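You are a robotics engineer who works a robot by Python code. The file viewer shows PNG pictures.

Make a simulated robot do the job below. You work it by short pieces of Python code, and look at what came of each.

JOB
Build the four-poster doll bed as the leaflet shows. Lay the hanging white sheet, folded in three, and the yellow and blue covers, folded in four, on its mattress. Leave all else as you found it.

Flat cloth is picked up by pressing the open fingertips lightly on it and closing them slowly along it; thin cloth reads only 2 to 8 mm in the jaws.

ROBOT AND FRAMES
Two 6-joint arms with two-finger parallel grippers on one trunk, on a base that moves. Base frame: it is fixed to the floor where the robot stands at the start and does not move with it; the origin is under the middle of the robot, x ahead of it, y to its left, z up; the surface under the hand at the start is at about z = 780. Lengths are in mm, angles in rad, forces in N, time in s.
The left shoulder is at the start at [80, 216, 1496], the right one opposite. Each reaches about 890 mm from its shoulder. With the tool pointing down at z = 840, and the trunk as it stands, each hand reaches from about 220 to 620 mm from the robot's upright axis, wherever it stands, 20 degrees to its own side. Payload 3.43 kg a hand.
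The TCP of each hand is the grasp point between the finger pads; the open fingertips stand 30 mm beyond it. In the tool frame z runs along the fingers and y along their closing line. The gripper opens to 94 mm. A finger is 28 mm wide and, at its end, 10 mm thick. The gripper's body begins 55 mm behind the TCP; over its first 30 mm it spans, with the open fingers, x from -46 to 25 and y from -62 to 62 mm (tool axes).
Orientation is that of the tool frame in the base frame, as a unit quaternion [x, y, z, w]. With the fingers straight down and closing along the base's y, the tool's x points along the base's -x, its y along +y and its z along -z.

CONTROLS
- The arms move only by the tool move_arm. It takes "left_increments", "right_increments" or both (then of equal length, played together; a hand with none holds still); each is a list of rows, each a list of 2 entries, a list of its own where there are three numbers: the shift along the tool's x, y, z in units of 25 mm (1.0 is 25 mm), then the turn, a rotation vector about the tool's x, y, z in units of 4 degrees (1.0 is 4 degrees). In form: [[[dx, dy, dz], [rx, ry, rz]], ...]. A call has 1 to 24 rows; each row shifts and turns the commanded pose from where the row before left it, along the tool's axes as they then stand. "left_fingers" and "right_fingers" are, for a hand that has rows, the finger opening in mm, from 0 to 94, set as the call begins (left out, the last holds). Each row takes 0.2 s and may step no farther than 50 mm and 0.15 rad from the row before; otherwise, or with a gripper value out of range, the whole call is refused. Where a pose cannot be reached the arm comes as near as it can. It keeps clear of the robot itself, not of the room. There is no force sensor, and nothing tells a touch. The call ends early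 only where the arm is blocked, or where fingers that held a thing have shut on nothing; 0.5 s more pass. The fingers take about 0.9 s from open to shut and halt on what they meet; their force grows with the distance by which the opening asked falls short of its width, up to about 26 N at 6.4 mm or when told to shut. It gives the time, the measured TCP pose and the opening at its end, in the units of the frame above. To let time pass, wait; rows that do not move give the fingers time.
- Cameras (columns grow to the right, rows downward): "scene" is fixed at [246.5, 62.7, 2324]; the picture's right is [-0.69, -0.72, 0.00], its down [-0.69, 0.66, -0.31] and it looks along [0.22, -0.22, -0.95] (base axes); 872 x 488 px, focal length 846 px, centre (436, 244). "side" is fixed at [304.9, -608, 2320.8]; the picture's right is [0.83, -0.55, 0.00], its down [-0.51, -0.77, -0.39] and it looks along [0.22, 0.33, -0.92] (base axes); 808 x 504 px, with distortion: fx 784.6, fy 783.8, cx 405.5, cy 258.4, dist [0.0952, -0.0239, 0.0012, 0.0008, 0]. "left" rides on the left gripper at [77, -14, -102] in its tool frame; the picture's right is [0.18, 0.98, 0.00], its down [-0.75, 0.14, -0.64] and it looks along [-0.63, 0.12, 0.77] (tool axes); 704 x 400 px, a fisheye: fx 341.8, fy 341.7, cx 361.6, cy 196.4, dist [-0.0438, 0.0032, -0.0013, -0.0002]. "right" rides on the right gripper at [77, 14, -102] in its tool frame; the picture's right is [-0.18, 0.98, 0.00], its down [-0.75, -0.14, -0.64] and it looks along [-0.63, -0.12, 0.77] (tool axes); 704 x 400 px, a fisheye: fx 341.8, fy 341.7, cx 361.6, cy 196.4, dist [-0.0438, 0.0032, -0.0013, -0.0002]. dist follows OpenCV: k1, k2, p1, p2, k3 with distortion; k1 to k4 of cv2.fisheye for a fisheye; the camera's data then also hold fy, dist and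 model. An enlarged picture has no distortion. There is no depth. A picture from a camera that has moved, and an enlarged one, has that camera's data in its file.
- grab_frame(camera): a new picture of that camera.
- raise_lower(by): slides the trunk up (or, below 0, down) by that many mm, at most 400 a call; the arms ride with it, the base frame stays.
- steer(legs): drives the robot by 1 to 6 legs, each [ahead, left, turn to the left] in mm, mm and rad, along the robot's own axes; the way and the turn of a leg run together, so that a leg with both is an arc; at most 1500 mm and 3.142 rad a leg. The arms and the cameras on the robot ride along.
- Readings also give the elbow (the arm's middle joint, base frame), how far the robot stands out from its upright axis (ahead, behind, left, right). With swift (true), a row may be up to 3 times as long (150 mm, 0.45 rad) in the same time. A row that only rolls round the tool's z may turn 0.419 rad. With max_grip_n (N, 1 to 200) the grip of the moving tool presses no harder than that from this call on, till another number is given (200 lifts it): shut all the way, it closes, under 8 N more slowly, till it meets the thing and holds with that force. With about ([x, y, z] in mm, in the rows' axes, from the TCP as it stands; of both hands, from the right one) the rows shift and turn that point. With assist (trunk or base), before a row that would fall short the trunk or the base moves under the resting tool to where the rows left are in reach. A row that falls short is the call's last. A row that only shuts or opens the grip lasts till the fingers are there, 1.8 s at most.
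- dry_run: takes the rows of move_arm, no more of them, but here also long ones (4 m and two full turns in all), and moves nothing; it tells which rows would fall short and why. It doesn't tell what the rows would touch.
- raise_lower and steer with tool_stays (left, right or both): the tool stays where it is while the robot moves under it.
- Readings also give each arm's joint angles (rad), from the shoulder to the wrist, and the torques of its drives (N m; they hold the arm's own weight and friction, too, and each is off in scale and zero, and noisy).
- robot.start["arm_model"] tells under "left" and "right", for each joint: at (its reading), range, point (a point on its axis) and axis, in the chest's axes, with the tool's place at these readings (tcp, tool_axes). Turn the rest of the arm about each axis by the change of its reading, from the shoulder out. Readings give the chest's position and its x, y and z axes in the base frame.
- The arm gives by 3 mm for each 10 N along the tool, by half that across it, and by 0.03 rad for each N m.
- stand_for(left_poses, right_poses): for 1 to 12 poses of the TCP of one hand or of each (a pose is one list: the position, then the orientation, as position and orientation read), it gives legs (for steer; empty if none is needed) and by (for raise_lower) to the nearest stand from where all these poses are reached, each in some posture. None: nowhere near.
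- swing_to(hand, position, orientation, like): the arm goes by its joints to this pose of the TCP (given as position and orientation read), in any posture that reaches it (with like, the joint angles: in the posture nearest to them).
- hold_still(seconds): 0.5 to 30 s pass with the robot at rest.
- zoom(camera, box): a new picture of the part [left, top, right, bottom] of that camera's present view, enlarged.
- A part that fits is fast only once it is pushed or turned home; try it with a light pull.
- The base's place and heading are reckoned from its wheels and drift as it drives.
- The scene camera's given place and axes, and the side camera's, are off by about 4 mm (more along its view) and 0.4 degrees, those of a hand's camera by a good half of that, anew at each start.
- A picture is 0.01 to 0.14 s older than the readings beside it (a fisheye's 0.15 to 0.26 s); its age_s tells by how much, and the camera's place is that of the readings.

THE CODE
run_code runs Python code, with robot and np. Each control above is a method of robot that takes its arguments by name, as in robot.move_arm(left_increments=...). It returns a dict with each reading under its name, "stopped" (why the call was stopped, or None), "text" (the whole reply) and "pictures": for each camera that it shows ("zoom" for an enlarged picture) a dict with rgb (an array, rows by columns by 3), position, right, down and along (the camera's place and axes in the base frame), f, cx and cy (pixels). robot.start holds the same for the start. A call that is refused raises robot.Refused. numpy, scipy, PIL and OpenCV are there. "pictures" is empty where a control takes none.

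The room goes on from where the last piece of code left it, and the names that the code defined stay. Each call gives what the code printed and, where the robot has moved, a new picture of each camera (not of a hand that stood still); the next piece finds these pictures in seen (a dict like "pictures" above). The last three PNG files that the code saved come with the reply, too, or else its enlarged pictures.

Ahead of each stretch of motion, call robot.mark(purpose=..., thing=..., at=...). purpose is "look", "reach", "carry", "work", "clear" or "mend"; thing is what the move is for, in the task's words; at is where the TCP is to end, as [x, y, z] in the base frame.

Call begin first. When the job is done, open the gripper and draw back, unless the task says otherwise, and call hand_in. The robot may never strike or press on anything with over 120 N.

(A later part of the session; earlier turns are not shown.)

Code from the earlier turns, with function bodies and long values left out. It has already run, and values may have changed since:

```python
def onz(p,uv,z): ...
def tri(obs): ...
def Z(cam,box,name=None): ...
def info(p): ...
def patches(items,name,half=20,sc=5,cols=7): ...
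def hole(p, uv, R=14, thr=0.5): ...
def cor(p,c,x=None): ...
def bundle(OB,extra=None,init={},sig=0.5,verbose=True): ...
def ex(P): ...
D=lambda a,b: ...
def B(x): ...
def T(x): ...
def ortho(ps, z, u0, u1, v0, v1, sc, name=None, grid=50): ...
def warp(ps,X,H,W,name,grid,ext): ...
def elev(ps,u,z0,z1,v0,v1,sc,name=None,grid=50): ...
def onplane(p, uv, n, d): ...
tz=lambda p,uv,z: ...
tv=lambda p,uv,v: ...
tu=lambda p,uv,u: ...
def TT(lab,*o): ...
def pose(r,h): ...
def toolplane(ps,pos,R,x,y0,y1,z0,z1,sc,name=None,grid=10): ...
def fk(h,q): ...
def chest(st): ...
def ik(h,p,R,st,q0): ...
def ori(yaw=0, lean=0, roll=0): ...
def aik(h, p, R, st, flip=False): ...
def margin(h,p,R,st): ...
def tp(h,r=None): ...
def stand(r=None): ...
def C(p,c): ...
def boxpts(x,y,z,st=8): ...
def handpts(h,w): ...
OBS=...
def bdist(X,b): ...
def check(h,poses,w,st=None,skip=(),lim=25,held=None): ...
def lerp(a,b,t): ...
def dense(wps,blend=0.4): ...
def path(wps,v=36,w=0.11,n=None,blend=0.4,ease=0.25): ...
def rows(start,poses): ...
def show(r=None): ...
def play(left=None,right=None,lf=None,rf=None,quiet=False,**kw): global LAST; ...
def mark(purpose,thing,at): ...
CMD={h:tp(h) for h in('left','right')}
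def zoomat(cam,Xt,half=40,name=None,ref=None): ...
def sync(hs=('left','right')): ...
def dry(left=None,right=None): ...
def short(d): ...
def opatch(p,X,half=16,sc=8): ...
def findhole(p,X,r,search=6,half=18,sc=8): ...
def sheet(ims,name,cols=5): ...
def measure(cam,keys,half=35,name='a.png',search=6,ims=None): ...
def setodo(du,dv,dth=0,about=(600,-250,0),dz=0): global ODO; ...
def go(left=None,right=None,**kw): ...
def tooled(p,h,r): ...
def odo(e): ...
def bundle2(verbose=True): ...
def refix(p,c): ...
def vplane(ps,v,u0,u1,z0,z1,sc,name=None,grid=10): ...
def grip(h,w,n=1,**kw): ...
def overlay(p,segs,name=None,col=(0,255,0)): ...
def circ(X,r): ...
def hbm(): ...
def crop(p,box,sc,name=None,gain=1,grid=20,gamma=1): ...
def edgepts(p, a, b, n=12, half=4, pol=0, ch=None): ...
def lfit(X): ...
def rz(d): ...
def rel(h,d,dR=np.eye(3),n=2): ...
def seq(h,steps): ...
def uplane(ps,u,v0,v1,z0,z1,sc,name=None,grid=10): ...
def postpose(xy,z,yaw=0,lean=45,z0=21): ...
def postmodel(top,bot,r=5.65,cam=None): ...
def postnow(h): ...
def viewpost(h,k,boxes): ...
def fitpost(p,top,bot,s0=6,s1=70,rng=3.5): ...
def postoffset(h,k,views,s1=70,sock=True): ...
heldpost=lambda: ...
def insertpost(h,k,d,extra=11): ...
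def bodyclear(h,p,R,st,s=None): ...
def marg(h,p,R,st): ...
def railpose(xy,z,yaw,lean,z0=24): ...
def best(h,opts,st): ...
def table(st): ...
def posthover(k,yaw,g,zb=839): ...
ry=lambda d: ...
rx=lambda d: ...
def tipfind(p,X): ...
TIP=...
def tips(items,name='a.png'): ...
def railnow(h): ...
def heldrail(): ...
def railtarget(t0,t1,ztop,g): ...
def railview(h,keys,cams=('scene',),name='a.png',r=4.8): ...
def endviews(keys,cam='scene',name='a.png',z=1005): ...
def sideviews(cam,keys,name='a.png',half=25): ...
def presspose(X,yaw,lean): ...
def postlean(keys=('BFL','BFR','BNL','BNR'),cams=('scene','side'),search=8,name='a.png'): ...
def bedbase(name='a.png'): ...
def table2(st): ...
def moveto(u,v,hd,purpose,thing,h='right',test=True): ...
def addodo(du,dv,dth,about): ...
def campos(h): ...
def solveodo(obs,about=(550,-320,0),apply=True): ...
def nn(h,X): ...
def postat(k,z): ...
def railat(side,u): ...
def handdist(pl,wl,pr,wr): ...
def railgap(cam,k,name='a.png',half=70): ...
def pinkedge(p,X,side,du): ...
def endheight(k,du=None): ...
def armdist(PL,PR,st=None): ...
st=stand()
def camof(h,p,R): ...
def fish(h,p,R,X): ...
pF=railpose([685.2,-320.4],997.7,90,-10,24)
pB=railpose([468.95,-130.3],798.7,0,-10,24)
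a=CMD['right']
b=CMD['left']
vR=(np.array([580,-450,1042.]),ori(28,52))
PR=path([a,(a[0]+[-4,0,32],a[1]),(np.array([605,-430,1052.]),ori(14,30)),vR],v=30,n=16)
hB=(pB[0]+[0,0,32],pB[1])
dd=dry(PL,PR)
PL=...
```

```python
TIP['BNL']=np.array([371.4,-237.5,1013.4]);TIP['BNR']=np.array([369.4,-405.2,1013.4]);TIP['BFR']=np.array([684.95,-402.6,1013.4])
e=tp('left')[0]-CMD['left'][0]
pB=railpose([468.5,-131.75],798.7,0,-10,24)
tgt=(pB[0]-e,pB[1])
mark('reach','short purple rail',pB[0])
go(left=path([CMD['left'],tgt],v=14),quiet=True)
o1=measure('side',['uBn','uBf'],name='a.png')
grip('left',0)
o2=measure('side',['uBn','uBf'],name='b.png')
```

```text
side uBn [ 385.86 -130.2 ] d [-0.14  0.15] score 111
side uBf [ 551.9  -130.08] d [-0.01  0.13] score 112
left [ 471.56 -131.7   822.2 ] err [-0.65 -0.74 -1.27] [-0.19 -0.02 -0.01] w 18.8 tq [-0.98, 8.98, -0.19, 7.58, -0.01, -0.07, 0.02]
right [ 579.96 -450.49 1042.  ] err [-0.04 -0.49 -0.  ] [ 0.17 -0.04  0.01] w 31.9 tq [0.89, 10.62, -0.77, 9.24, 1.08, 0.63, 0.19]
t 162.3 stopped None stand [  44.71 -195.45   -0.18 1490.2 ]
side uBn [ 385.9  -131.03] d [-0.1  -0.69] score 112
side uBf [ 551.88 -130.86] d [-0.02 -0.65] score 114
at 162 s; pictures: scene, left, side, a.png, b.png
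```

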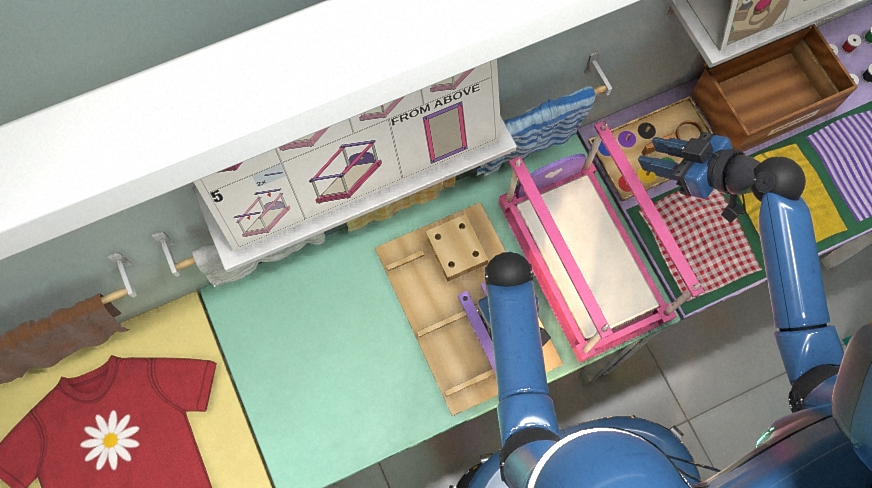

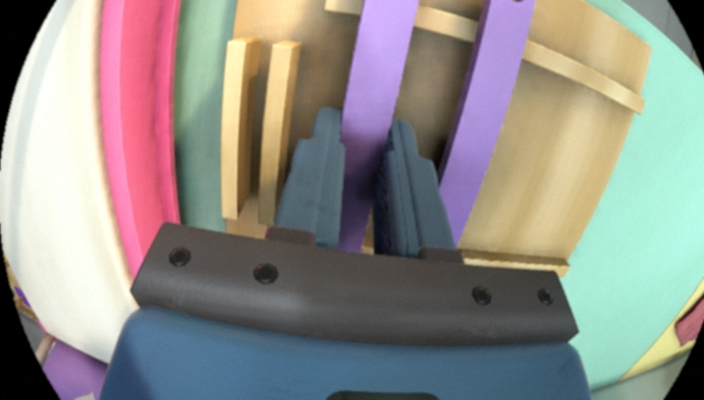

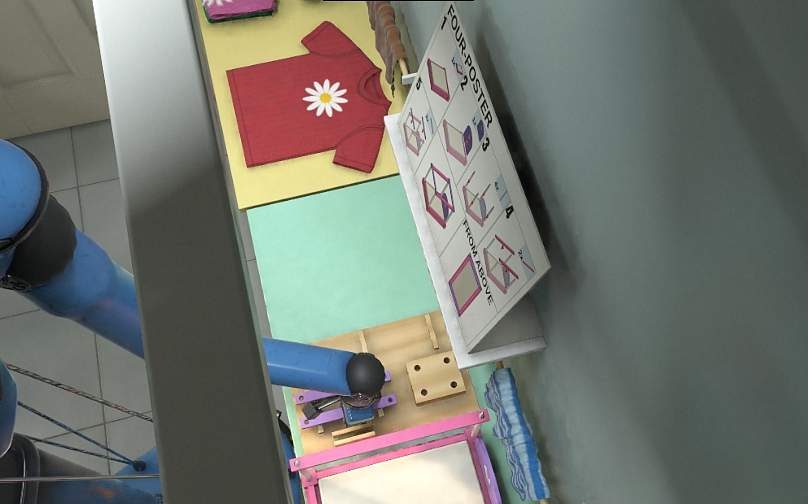

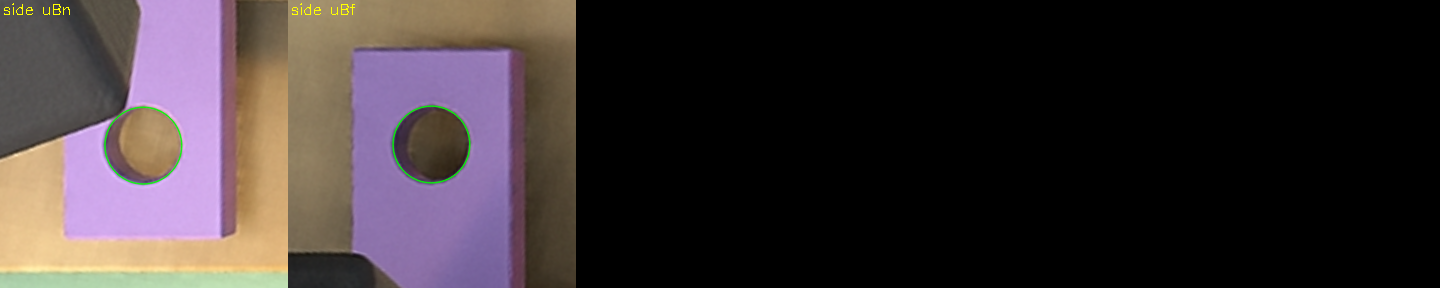

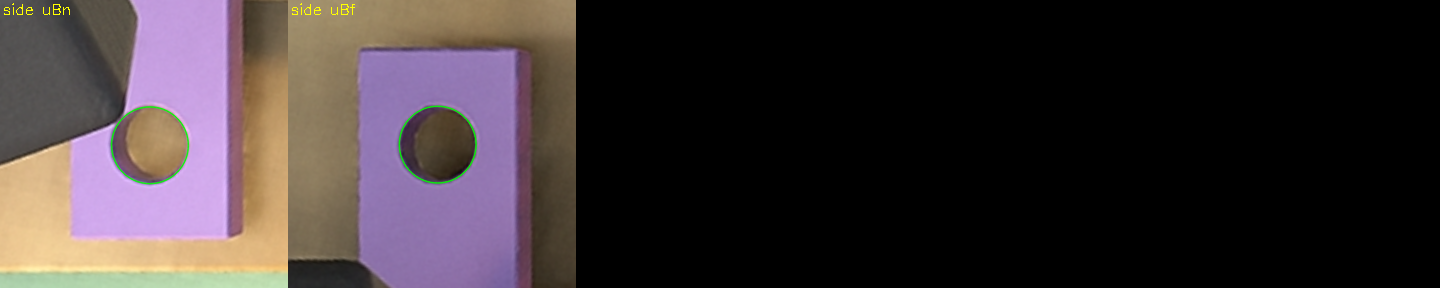

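```python
g=tp('left')
RAIL=[g[1].T@(np.array([385.9,-131.75,802.9])-g[0]),g[1].T@(np.array([551.9,-131.6,802.9])-g[0])];RUP=g[1].T@np.array([0,0,1.])
print(RAIL)
sync(('left',))
tF=railtarget(TIP['BFR'],TIP['BFL'],1026.5,g)
a=CMD['left']
PL=path([a,(a[0]+[0,0,60],a[1]),(np.array([510,-135,1020.]),rz(8)@a[1]),(np.array([545,-215,1075.]),rz(42)@a[1]),(np.array([640,-310,1072.]),rz(82)@a[1]),(tF[0]+[-4,0,8],tF[1]),tF],v=40)
del OBS['purB']
check('left',PL,19,held=heldrail());print(len(PL),min(armdist(PL,[CMD['right']])));print(short(dry(PL)))
```

```text
[array([81.02,  0.  , 33.85]), array([-82.47,   0.17,   5.09])]
left rows 23 joint margin -0.11 {'finger/table': (20.9, 0), 'finger/board': (15.9, 0), 'held/board': (20.5, 0), 'finger/purA': (19.3, 0), 'body/shelf': (17.4, 14), 'held/pBFR': (6.0, 22), 'held/pBFL': (5.3, 22), 'finger/cloths': (-6.7, 22), 'held/cloths': (7.6, 22), 'finger/rod': (10.5, 22), 'held/brR': (21.5, 22), 'held/railR': (24.5, 22), 'held/railL': (24.5, 22)}
23 99
left hand would fall short: row 7, 8, 9, 11 (row 7: joint 5 at its end (1 is at the shoulder); short by 12.0 mm and 0.017 rad; another posture of the arm reaches the last pose; with assist the robot looks for a place from which the rows are in reach)
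at 162 s; pictures: scene, side
```

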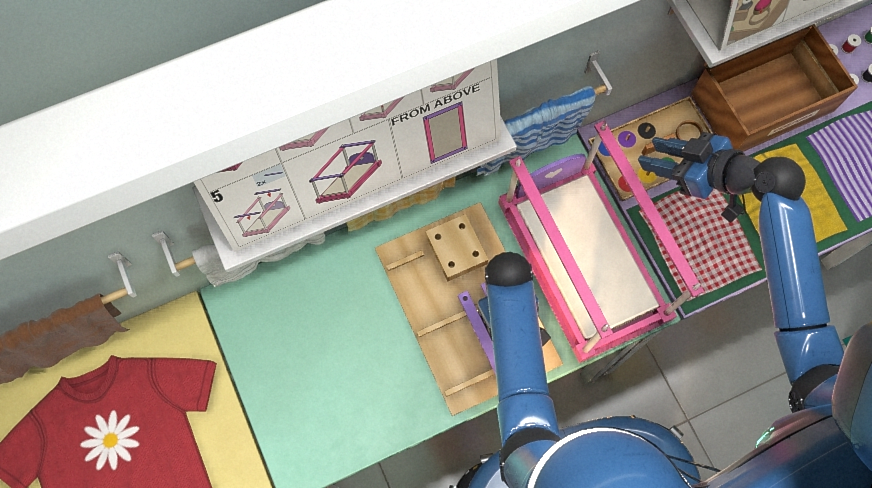

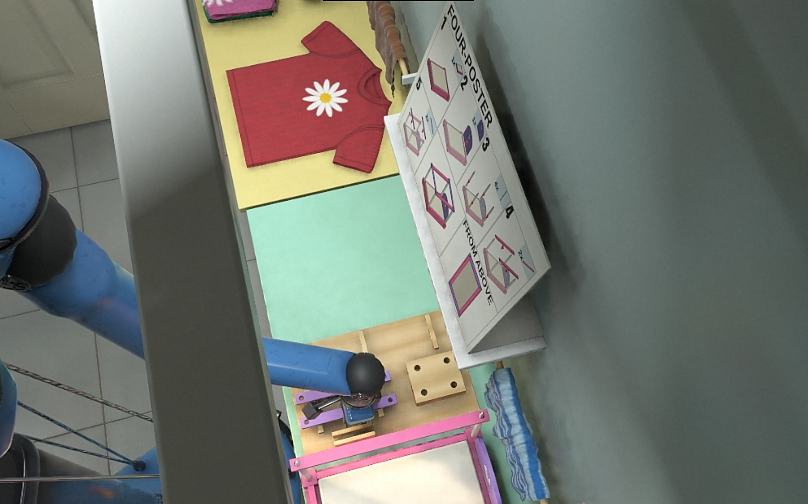

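```python
PL=path([a,(a[0]+[0,0,55],a[1]),(np.array([500,-135,1020.]),ry(-18)@rz(10)@a[1]),(np.array([535,-225,1078.]),ry(-20)@rz(45)@a[1]),(np.array([635,-318,1068.]),ry(-6)@rz(84)@a[1]),(tF[0]+[-4,0,8],tF[1]),tF],v=40)
check('left',PL,19,held=heldrail());print(len(PL),min(armdist(PL,[CMD['right']])));dd=dry(PL);print(short(dd))
if 'every row' in dd['text']:
    mark('carry','short purple rail',tF[0])
    go(PL)
    o=railview('left',['BFR','BFL'],cams=('scene',))
    sideviews('right',['BFR','BFL'],'c.png',20)
```

```text
left rows 23 joint margin 0.13 {'finger/table': (21.2, 0), 'finger/board': (16.2, 0), 'held/board': (20.8, 0), 'finger/purA': (19.3, 0), 'held/railL': (5.0, 9), 'held/pBFR': (6.0, 22), 'held/pBFL': (5.3, 22), 'finger/cloths': (-6.7, 22), 'held/cloths': (7.6, 22), 'finger/rod': (10.5, 22), 'held/brR': (21.5, 22), 'held/railR': (24.5, 22)}
23 92
every row is in reach
left [ 685.63 -317.88 1045.  ] err [ 0.45 -0.16 -0.8 ] [0.04 0.05 0.08] w 18.8 tq [-1.38, 20.27, -0.43, 8.85, 0.08, 0.32, 0.06]
right [ 580.12 -450.64 1041.9 ] err [ 0.12 -0.64 -0.1 ] [0.12 0.06 0.01] w 31.9 tq [0.78, 10.63, -0.72, 9.22, 1.1, 0.6, 0.2]
t 167.9 stopped None stand [  44.96 -195.57   -0.18 1490.2 ]
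scene BFR model [ 685.49 -403.52 1025.63] seen [ 686.42 -403.83] score 96 to tip [-1.47  1.23]
scene BFL model [ 685.67 -237.52 1025.76] seen [ 687.53 -238.17] score 41 to tip [-2.18  0.02]
BFR depression 11.7
BFL depression 8.3
at 168 s; pictures: scene, left, side, a.png, c.png
```

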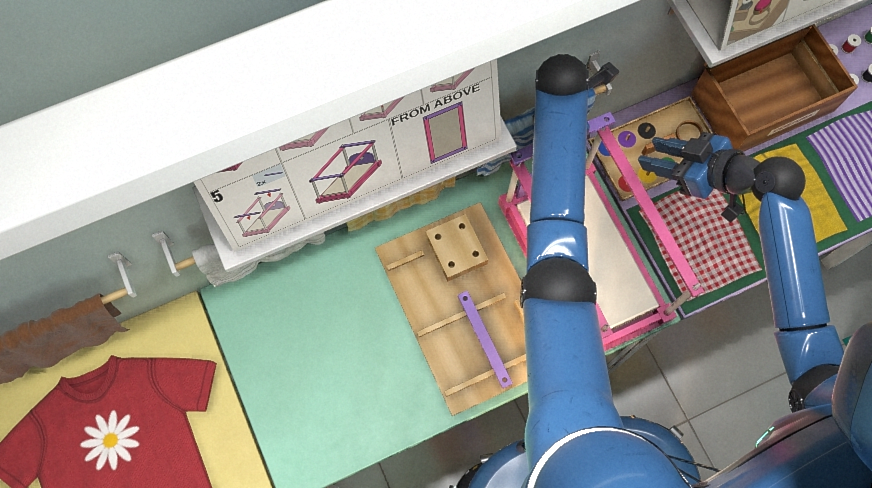

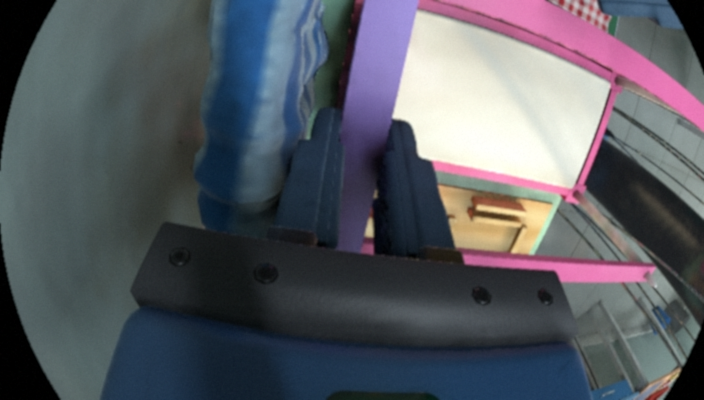

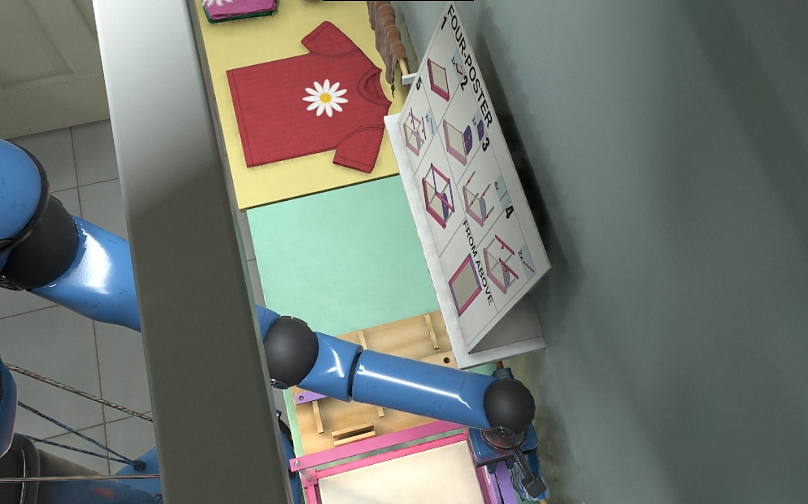

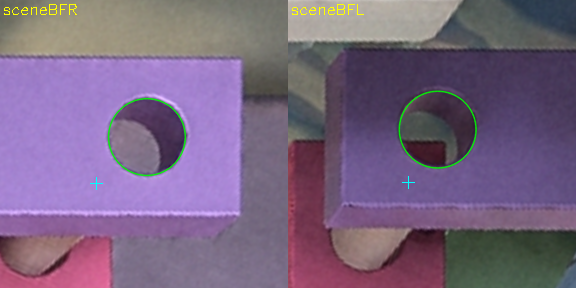

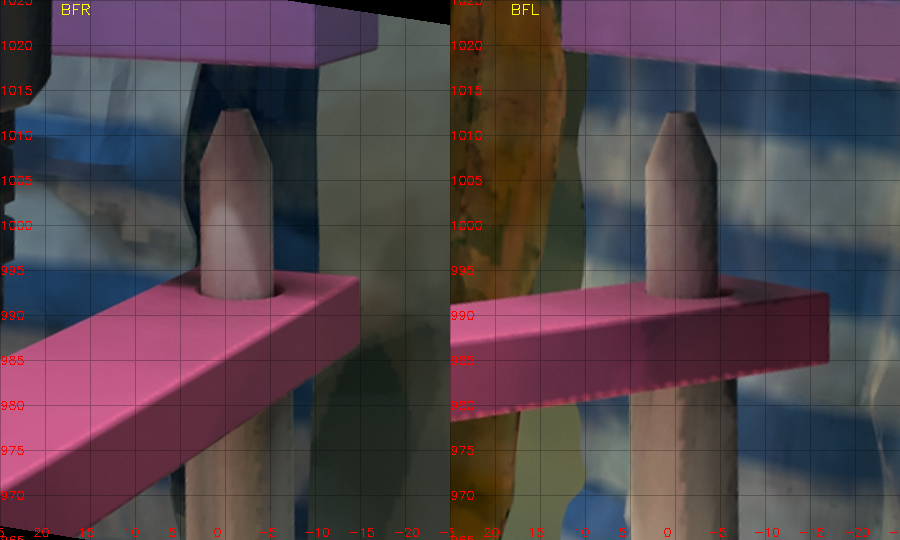

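```python
ims=[]
for k,vv in(('BFR',-403),('BFL',-238)):
    p=C(zoomat('right',[680,vv,1018],20),'right')
    ims.append(elev([p],676.2,1000,1040,vv-25,vv+25,12,None,5) )
sheet(ims,'a.png',2)
```

```text
at 168 s; pictures: a.png
```

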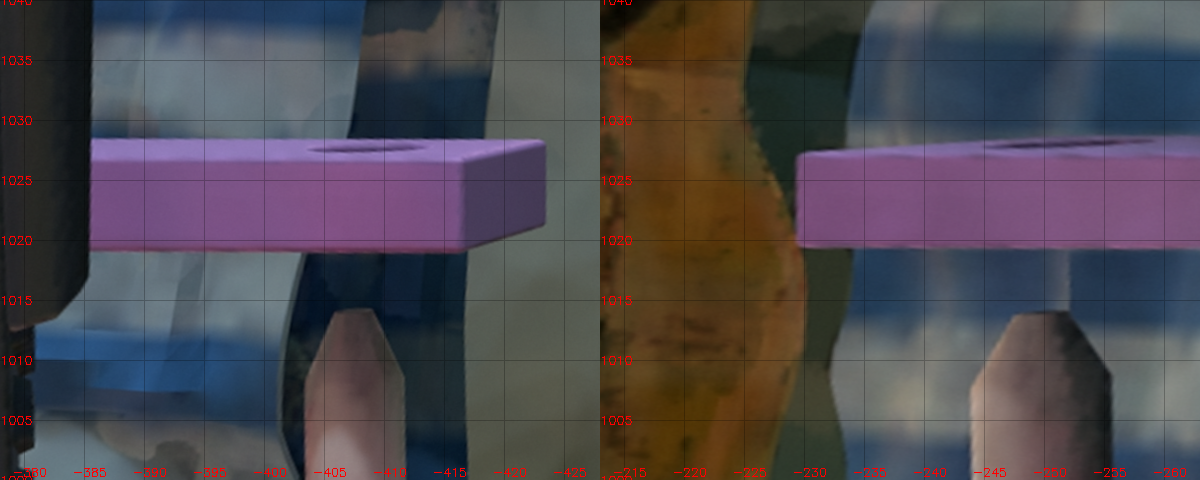

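```python
mark('carry','short purple rail',CMD['left'][0]+[-1.5,0.2,-26])
go(left=seq('left',[([-1.5,0.2,-4],2,rx(-0.2)@rz(0.33)),([0,0,-11],4)]))
def farelev(name='b.png',u=675.2):
    ims=[]
    for k,vv in(('BFR',-403),('BFL',-238)):
        p=C(zoomat('right',[680,vv,1005],20),'right')
        ims.append(elev([p],u,980,1025,vv-27,vv+20,12,None,5) )
    sheet(ims,name,2)
farelev()
d=postlean(('BFL','BFR'),cams=('scene',))
```

```text
left [ 684.12 -318.41 1031.6 ] err [ 0.44 -0.89  0.8 ] [ 0.17 -0.04 -0.18] w 19.0 tq [-0.36, 18.37, -0.19, 7.96, 0.11, 0.29, -0.02]
right [ 579.74 -450.46 1042.  ] err [-0.26 -0.46 -0.  ] [ 0.17 -0.04  0.01] w 31.9 tq [0.81, 10.63, -0.75, 9.46, 1.09, 0.55, 0.21]
t 169.4 stopped None stand [  44.39 -195.45   -0.18 1490.2 ]
scene BFL [ 685.43 -237.9 ] score 99
scene BFR [ 684.95 -403.6 ] score 146
at 170 s; pictures: scene, left, side, b.png, a.png
```

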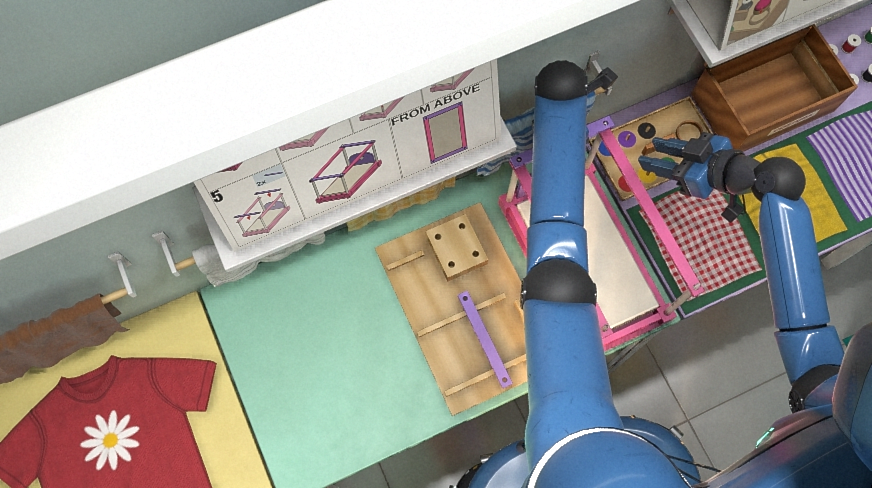

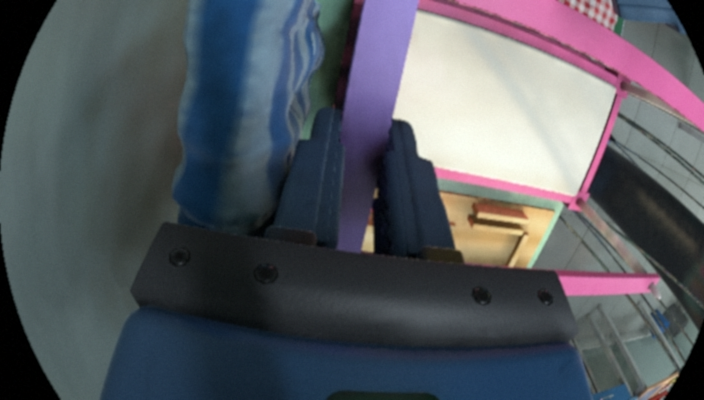

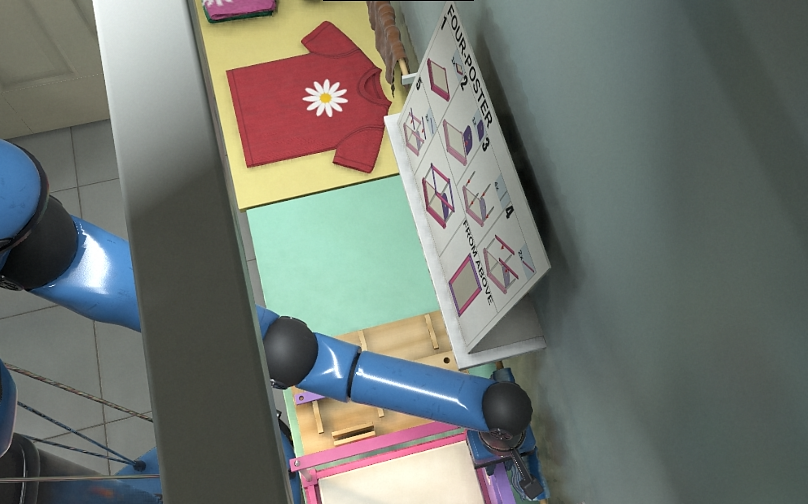

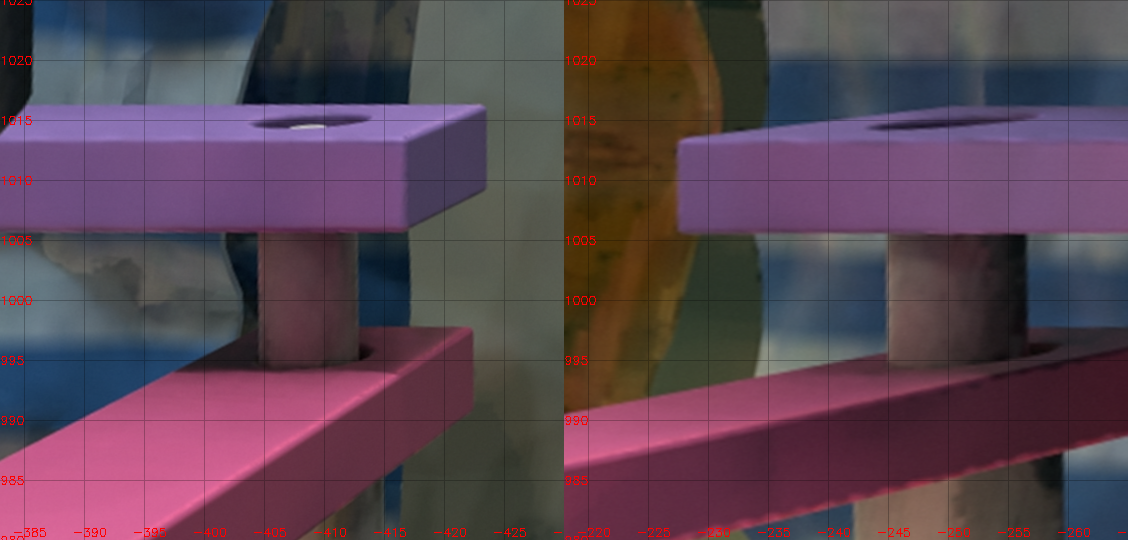

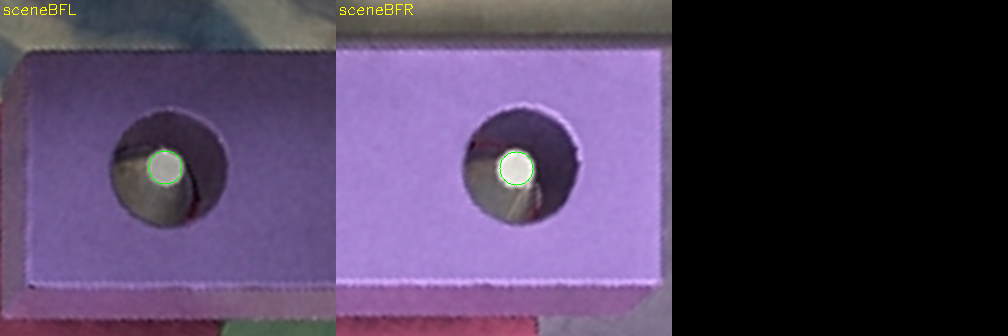

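```python
mark('work','short purple rail',CMD['left'][0]+[0,0,-14])
go(left=seq('left',[([0.5,0,-7],4)]))
farelev()
d=postlean(('BFL','BFR'),cams=('scene',))
```

```text
left [ 684.55 -318.15 1024.8 ] err [ 0.37 -0.63  1.  ] [-0.33  0.02 -0.35] w 18.8 tq [-0.43, 18.22, -0.3, 6.9, -0.37, 0.1, -0.01]
right [ 579.58 -450.3  1042.2 ] err [-0.42 -0.3   0.2 ] [ 0.17 -0.04  0.01] w 31.9 tq [0.79, 10.66, -0.72, 9.38, 1.06, 0.58, 0.23]
t 170.9 stopped None stand [  44.2  -195.2    -0.18 1490.2 ]
scene BFL [ 685.77 -239.07] score 42
scene BFR [ 684.87 -403.68] score 134
at 171 s; pictures: scene, left, side, b.png, a.png
```

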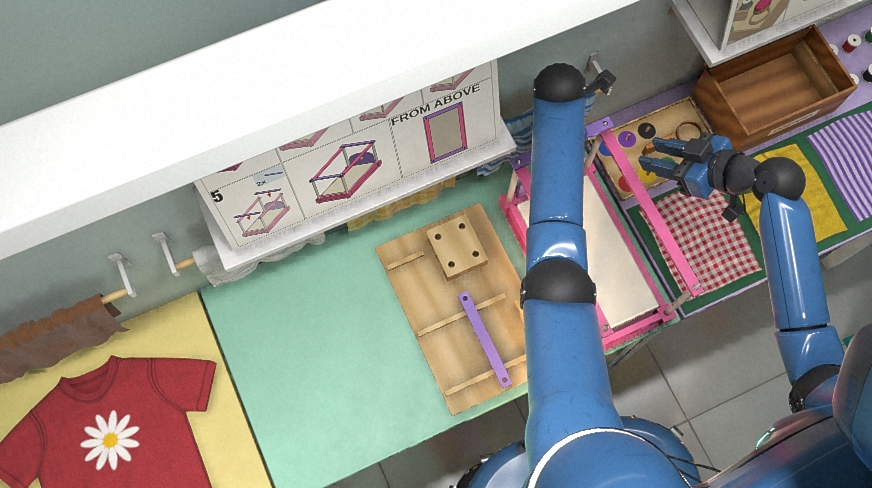

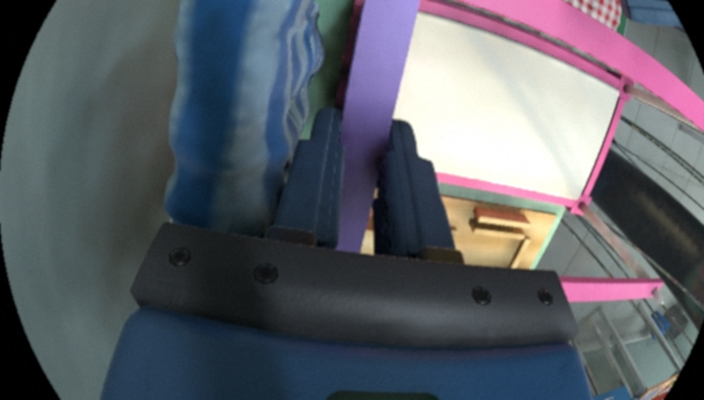

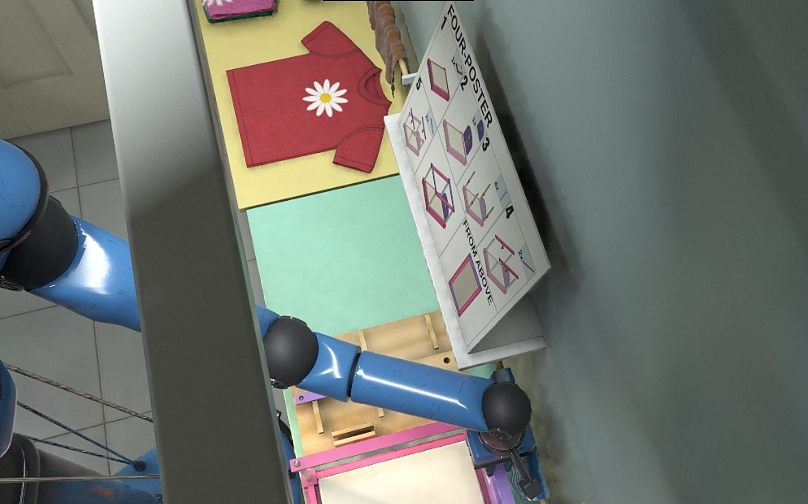

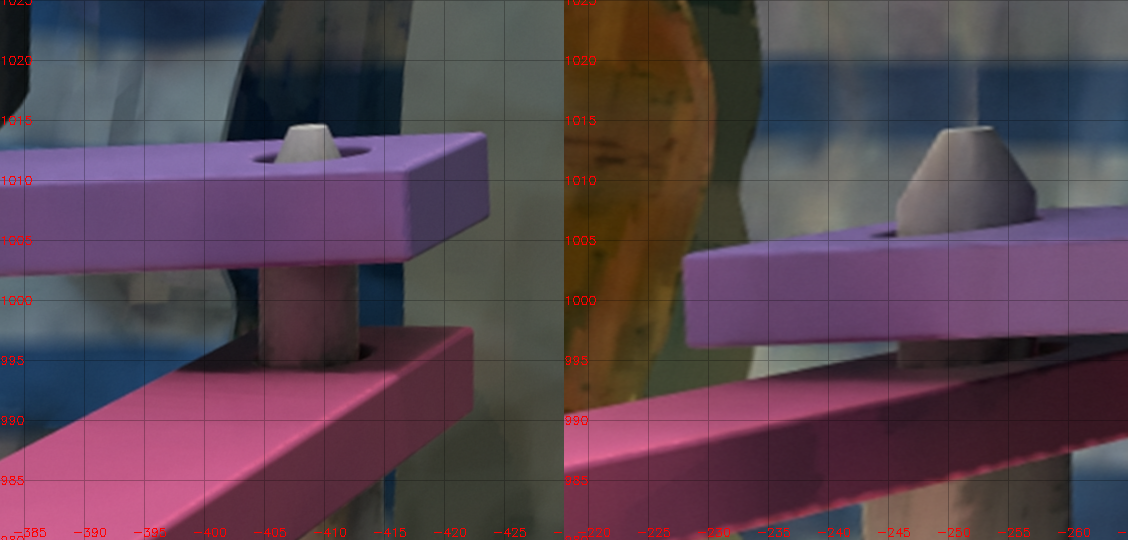

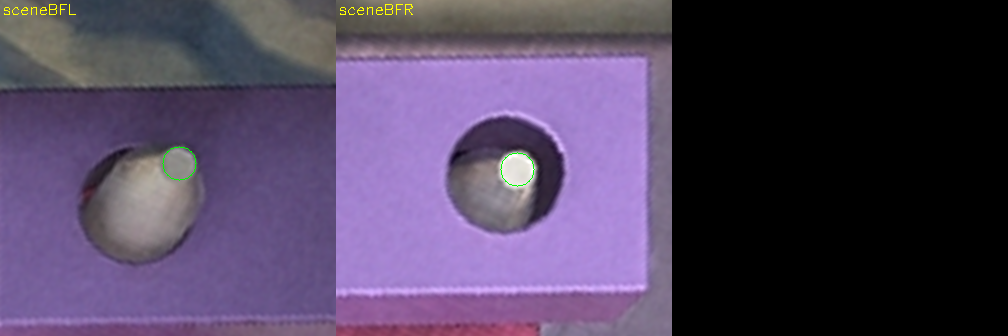

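```python
sync(('right',))
pr=presspose([684,-386,1014.5],28,52)
a=CMD['right']
PR=path([a,(pr[0]+[-18,-8,12],pr[1]),pr],v=22)
OBS['purF']=((675,695),(-416,-225),(996,1011))
check('right',PR,0);print(armdist([CMD['left']],PR),handdist([CMD['left']],19,PR,0),handdist([(CMD['left'][0]-[0,0,8],CMD['left'][1])],19,[(pr[0]-[0,0,14],pr[1])],0));dd=dry(right=PR);print(short(dd))
```

```text
right rows 7 joint margin 0.61 {'finger/railR': (20.7, 6), 'finger/pBFR': (2.1, 6), 'finger/cloths': (-0.3, 6), 'finger/purF': (3.7, 6), 'finger/rod': (17.1, 6)}
[99, 83, 66, 51, 40, 32, 31] 37.0 36.1
every row is in reach
at 171 s; pictures: scene, side
```

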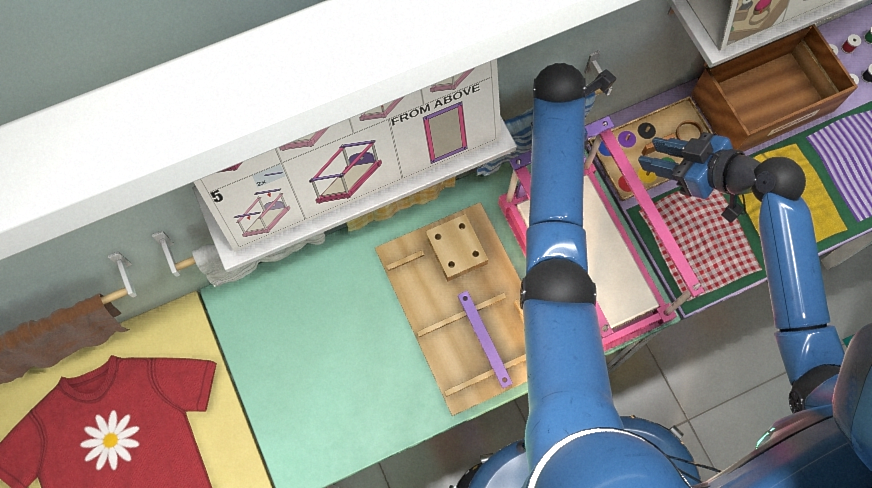

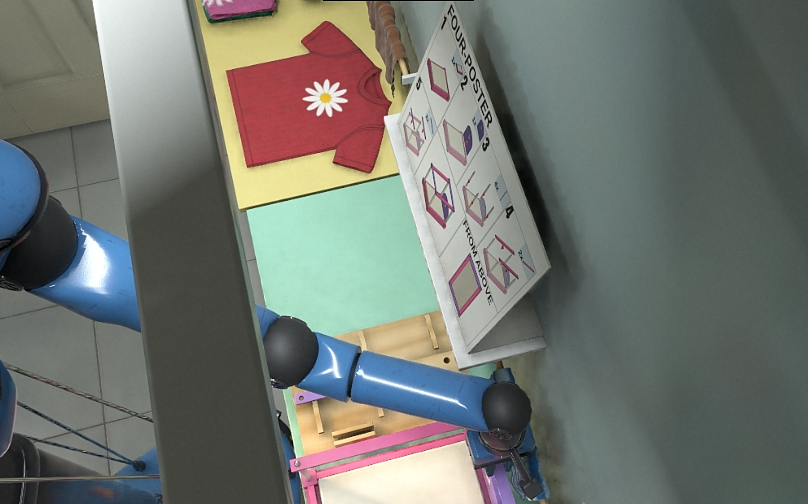

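```python
pr=presspose([684.5,-383,1014.0],28,52)
PR=path([a,(pr[0]+[-18,-6,12],pr[1]),pr],v=20,n=9)
PR+=[(pr[0]+[0.2*i,0,-2.4*i],pr[1]) for i in(1,2,3,4)]
mark('work','short purple rail',PR[-1][0])
go(right=PR,rf=0)
def farelev(name='b.png',u=675.2,half=40):
    ims=[]
    for k,vv in(('BFR',-403),('BFL',-238)):
        p=C(zoomat('right',[680,vv,1005],half if k=='BFR' else 22),'right')
        ims.append(elev([p],u,980,1025,vv-27,vv+20,12,None,5) )
    sheet(ims,name,2)
farelev()
d=postlean(('BFL','BFR'),cams=('scene',))
```

```text
left [ 683.69 -317.82 1022.4 ] err [-0.48 -0.3  -1.4 ] [ 0.11 -0.12 -0.08] w 18.8 tq [-0.98, 21.16, -0.22, 8.29, 0.13, -0.02, 0.04]
right [ 672.86 -390.33 1036.7 ] err [ 0.88 -0.24  3.38] [ 0.33 -0.41  0.01] w 0.0 tq [1.22, 10.49, -0.72, 5.24, 0.16, -0.24, 0.17]
t 173.7 stopped None stand [  44.55 -195.61   -0.18 1490.2 ]
scene BFL [ 685.35 -238.23] score 53
scene BFR [ 679.03 -398.85] score 7
at 174 s; pictures: scene, right, side, b.png, a.png
```

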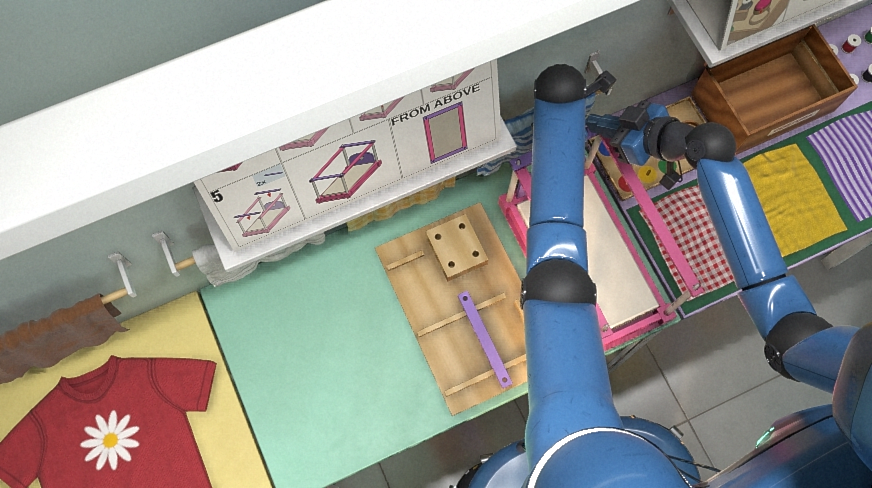

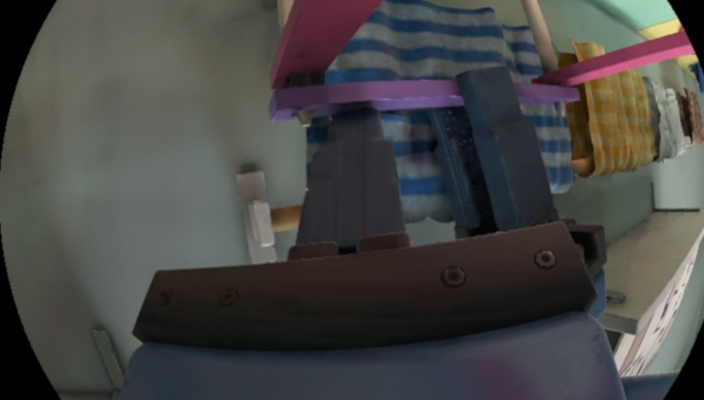

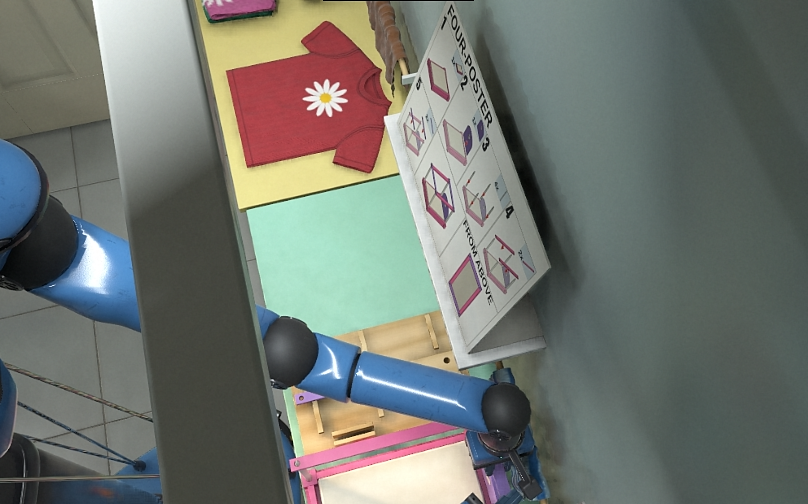

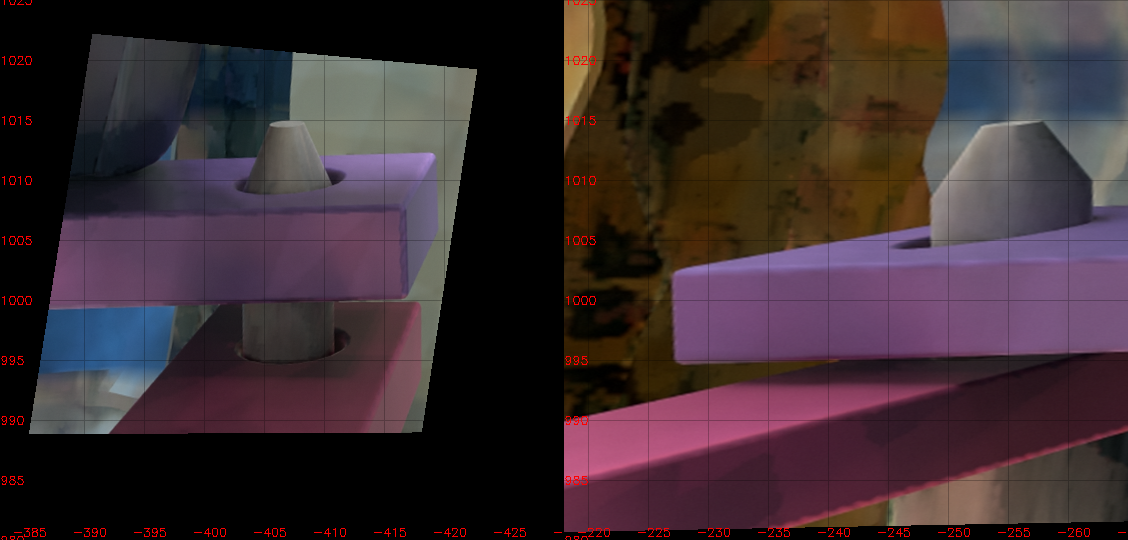

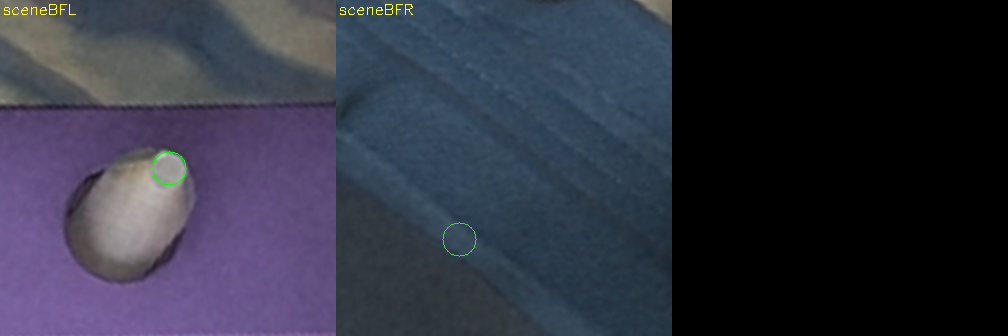

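```python
go(right=seq('right',[([0.3,0,-4.2],4)]),left=seq('left',[([0.3,0,-1.5],4,rx(1.3))]))
farelev()
d=postlean(('BFL',),cams=('scene',))
```

```text
left [ 683.66 -317.41 1020.5 ] err [-0.82  0.11 -1.8 ] [ 0.12 -0.07 -0.15] w 18.8 tq [-0.95, 22.45, -0.37, 8.78, 0.18, 0.13, 0.0]
right [ 673.02 -390.48 1033.2 ] err [ 0.74 -0.4   4.08] [ 0.22 -0.68 -0.1 ] w 0.0 tq [1.19, 9.59, -0.88, 4.31, -0.06, -0.6, 0.16]
t 174.8 stopped None stand [  43.98 -195.49   -0.18 1490.2 ]
scene BFL [ 685.35 -237.48] score 53
at 175 s; pictures: scene, right, side, b.png, a.png
```

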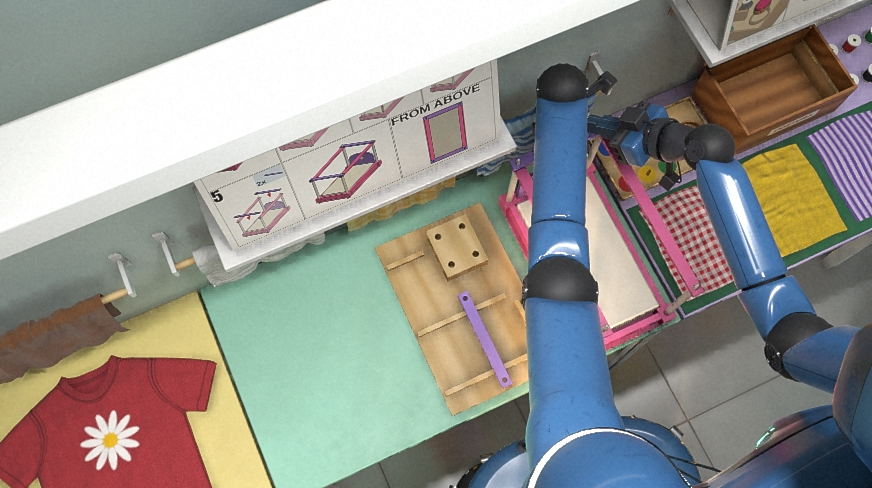

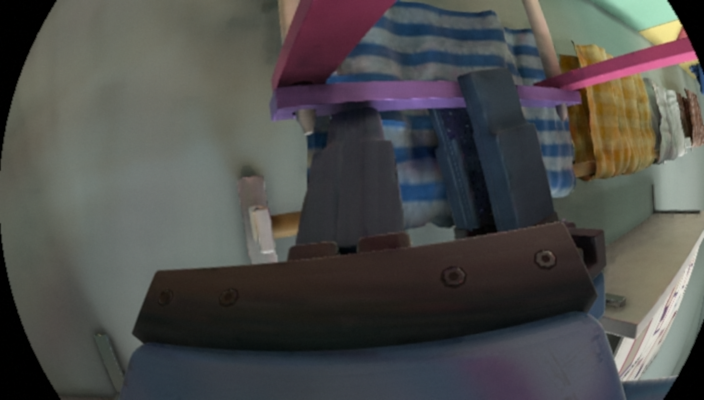

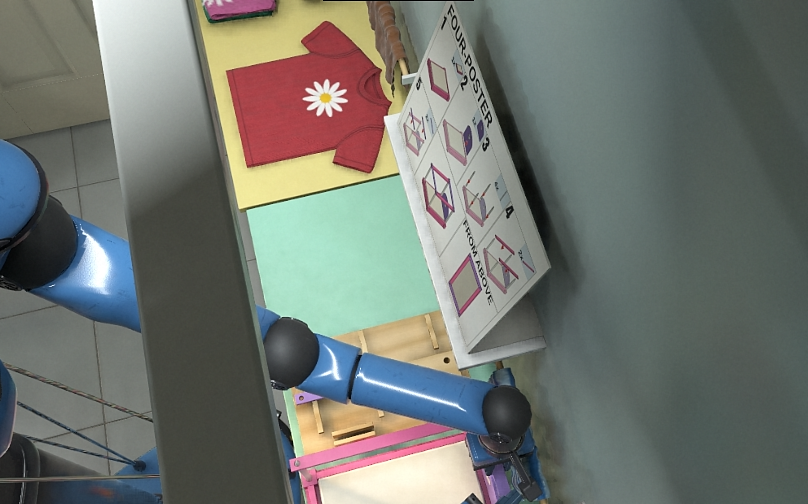

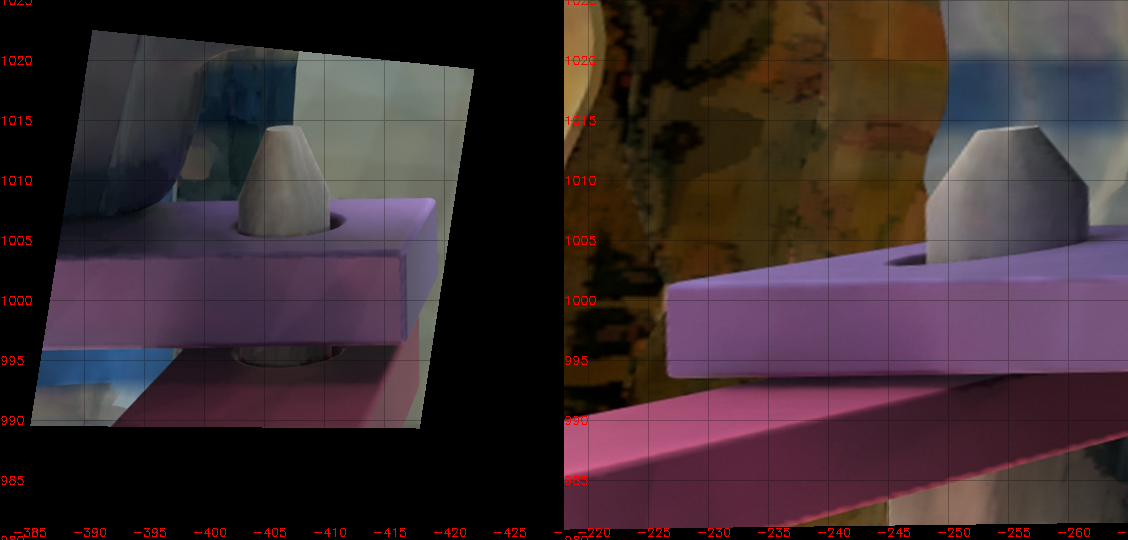

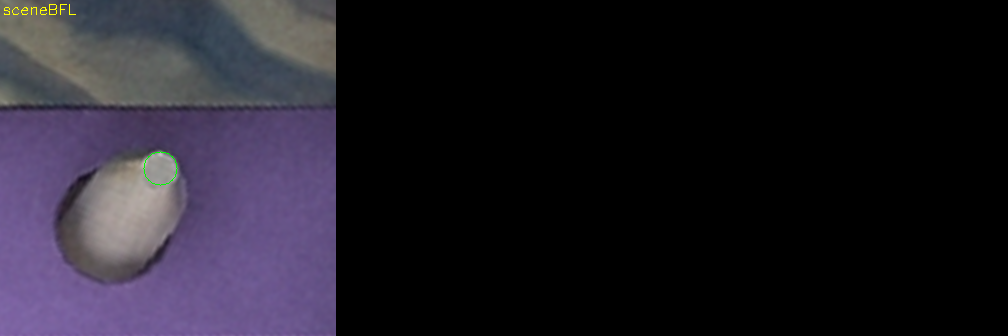

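```python
go(right=seq('right',[([0.4,0,-3.4],3),([1.0,0,-2.0],2)]),left=seq('left',[([0.4,0,-1.5],3,rx(0.8)),([1.0,0,-2.5],2)]))
farelev()
d=postlean(('BFL',),cams=('scene',))
```

```text
left [ 685.11 -317.32 1018.5 ] err [-0.77  0.2   0.2 ] [-0.1   0.36 -0.18] w 18.8 tq [0.21, 19.59, -0.08, 7.31, -0.39, 0.58, 0.01]
right [ 673.8 -390.  1030.4] err [0.13 0.09 6.68] [ 0.33 -0.81 -0.19] w 0.0 tq [0.74, 7.98, -0.66, 2.8, -0.4, -0.93, 0.2]
t 176.8 stopped None stand [  42.14 -195.08   -0.18 1490.3 ]
scene BFL [ 685.93 -236.82] score 55
at 177 s; pictures: scene, side, b.png, a.png
```

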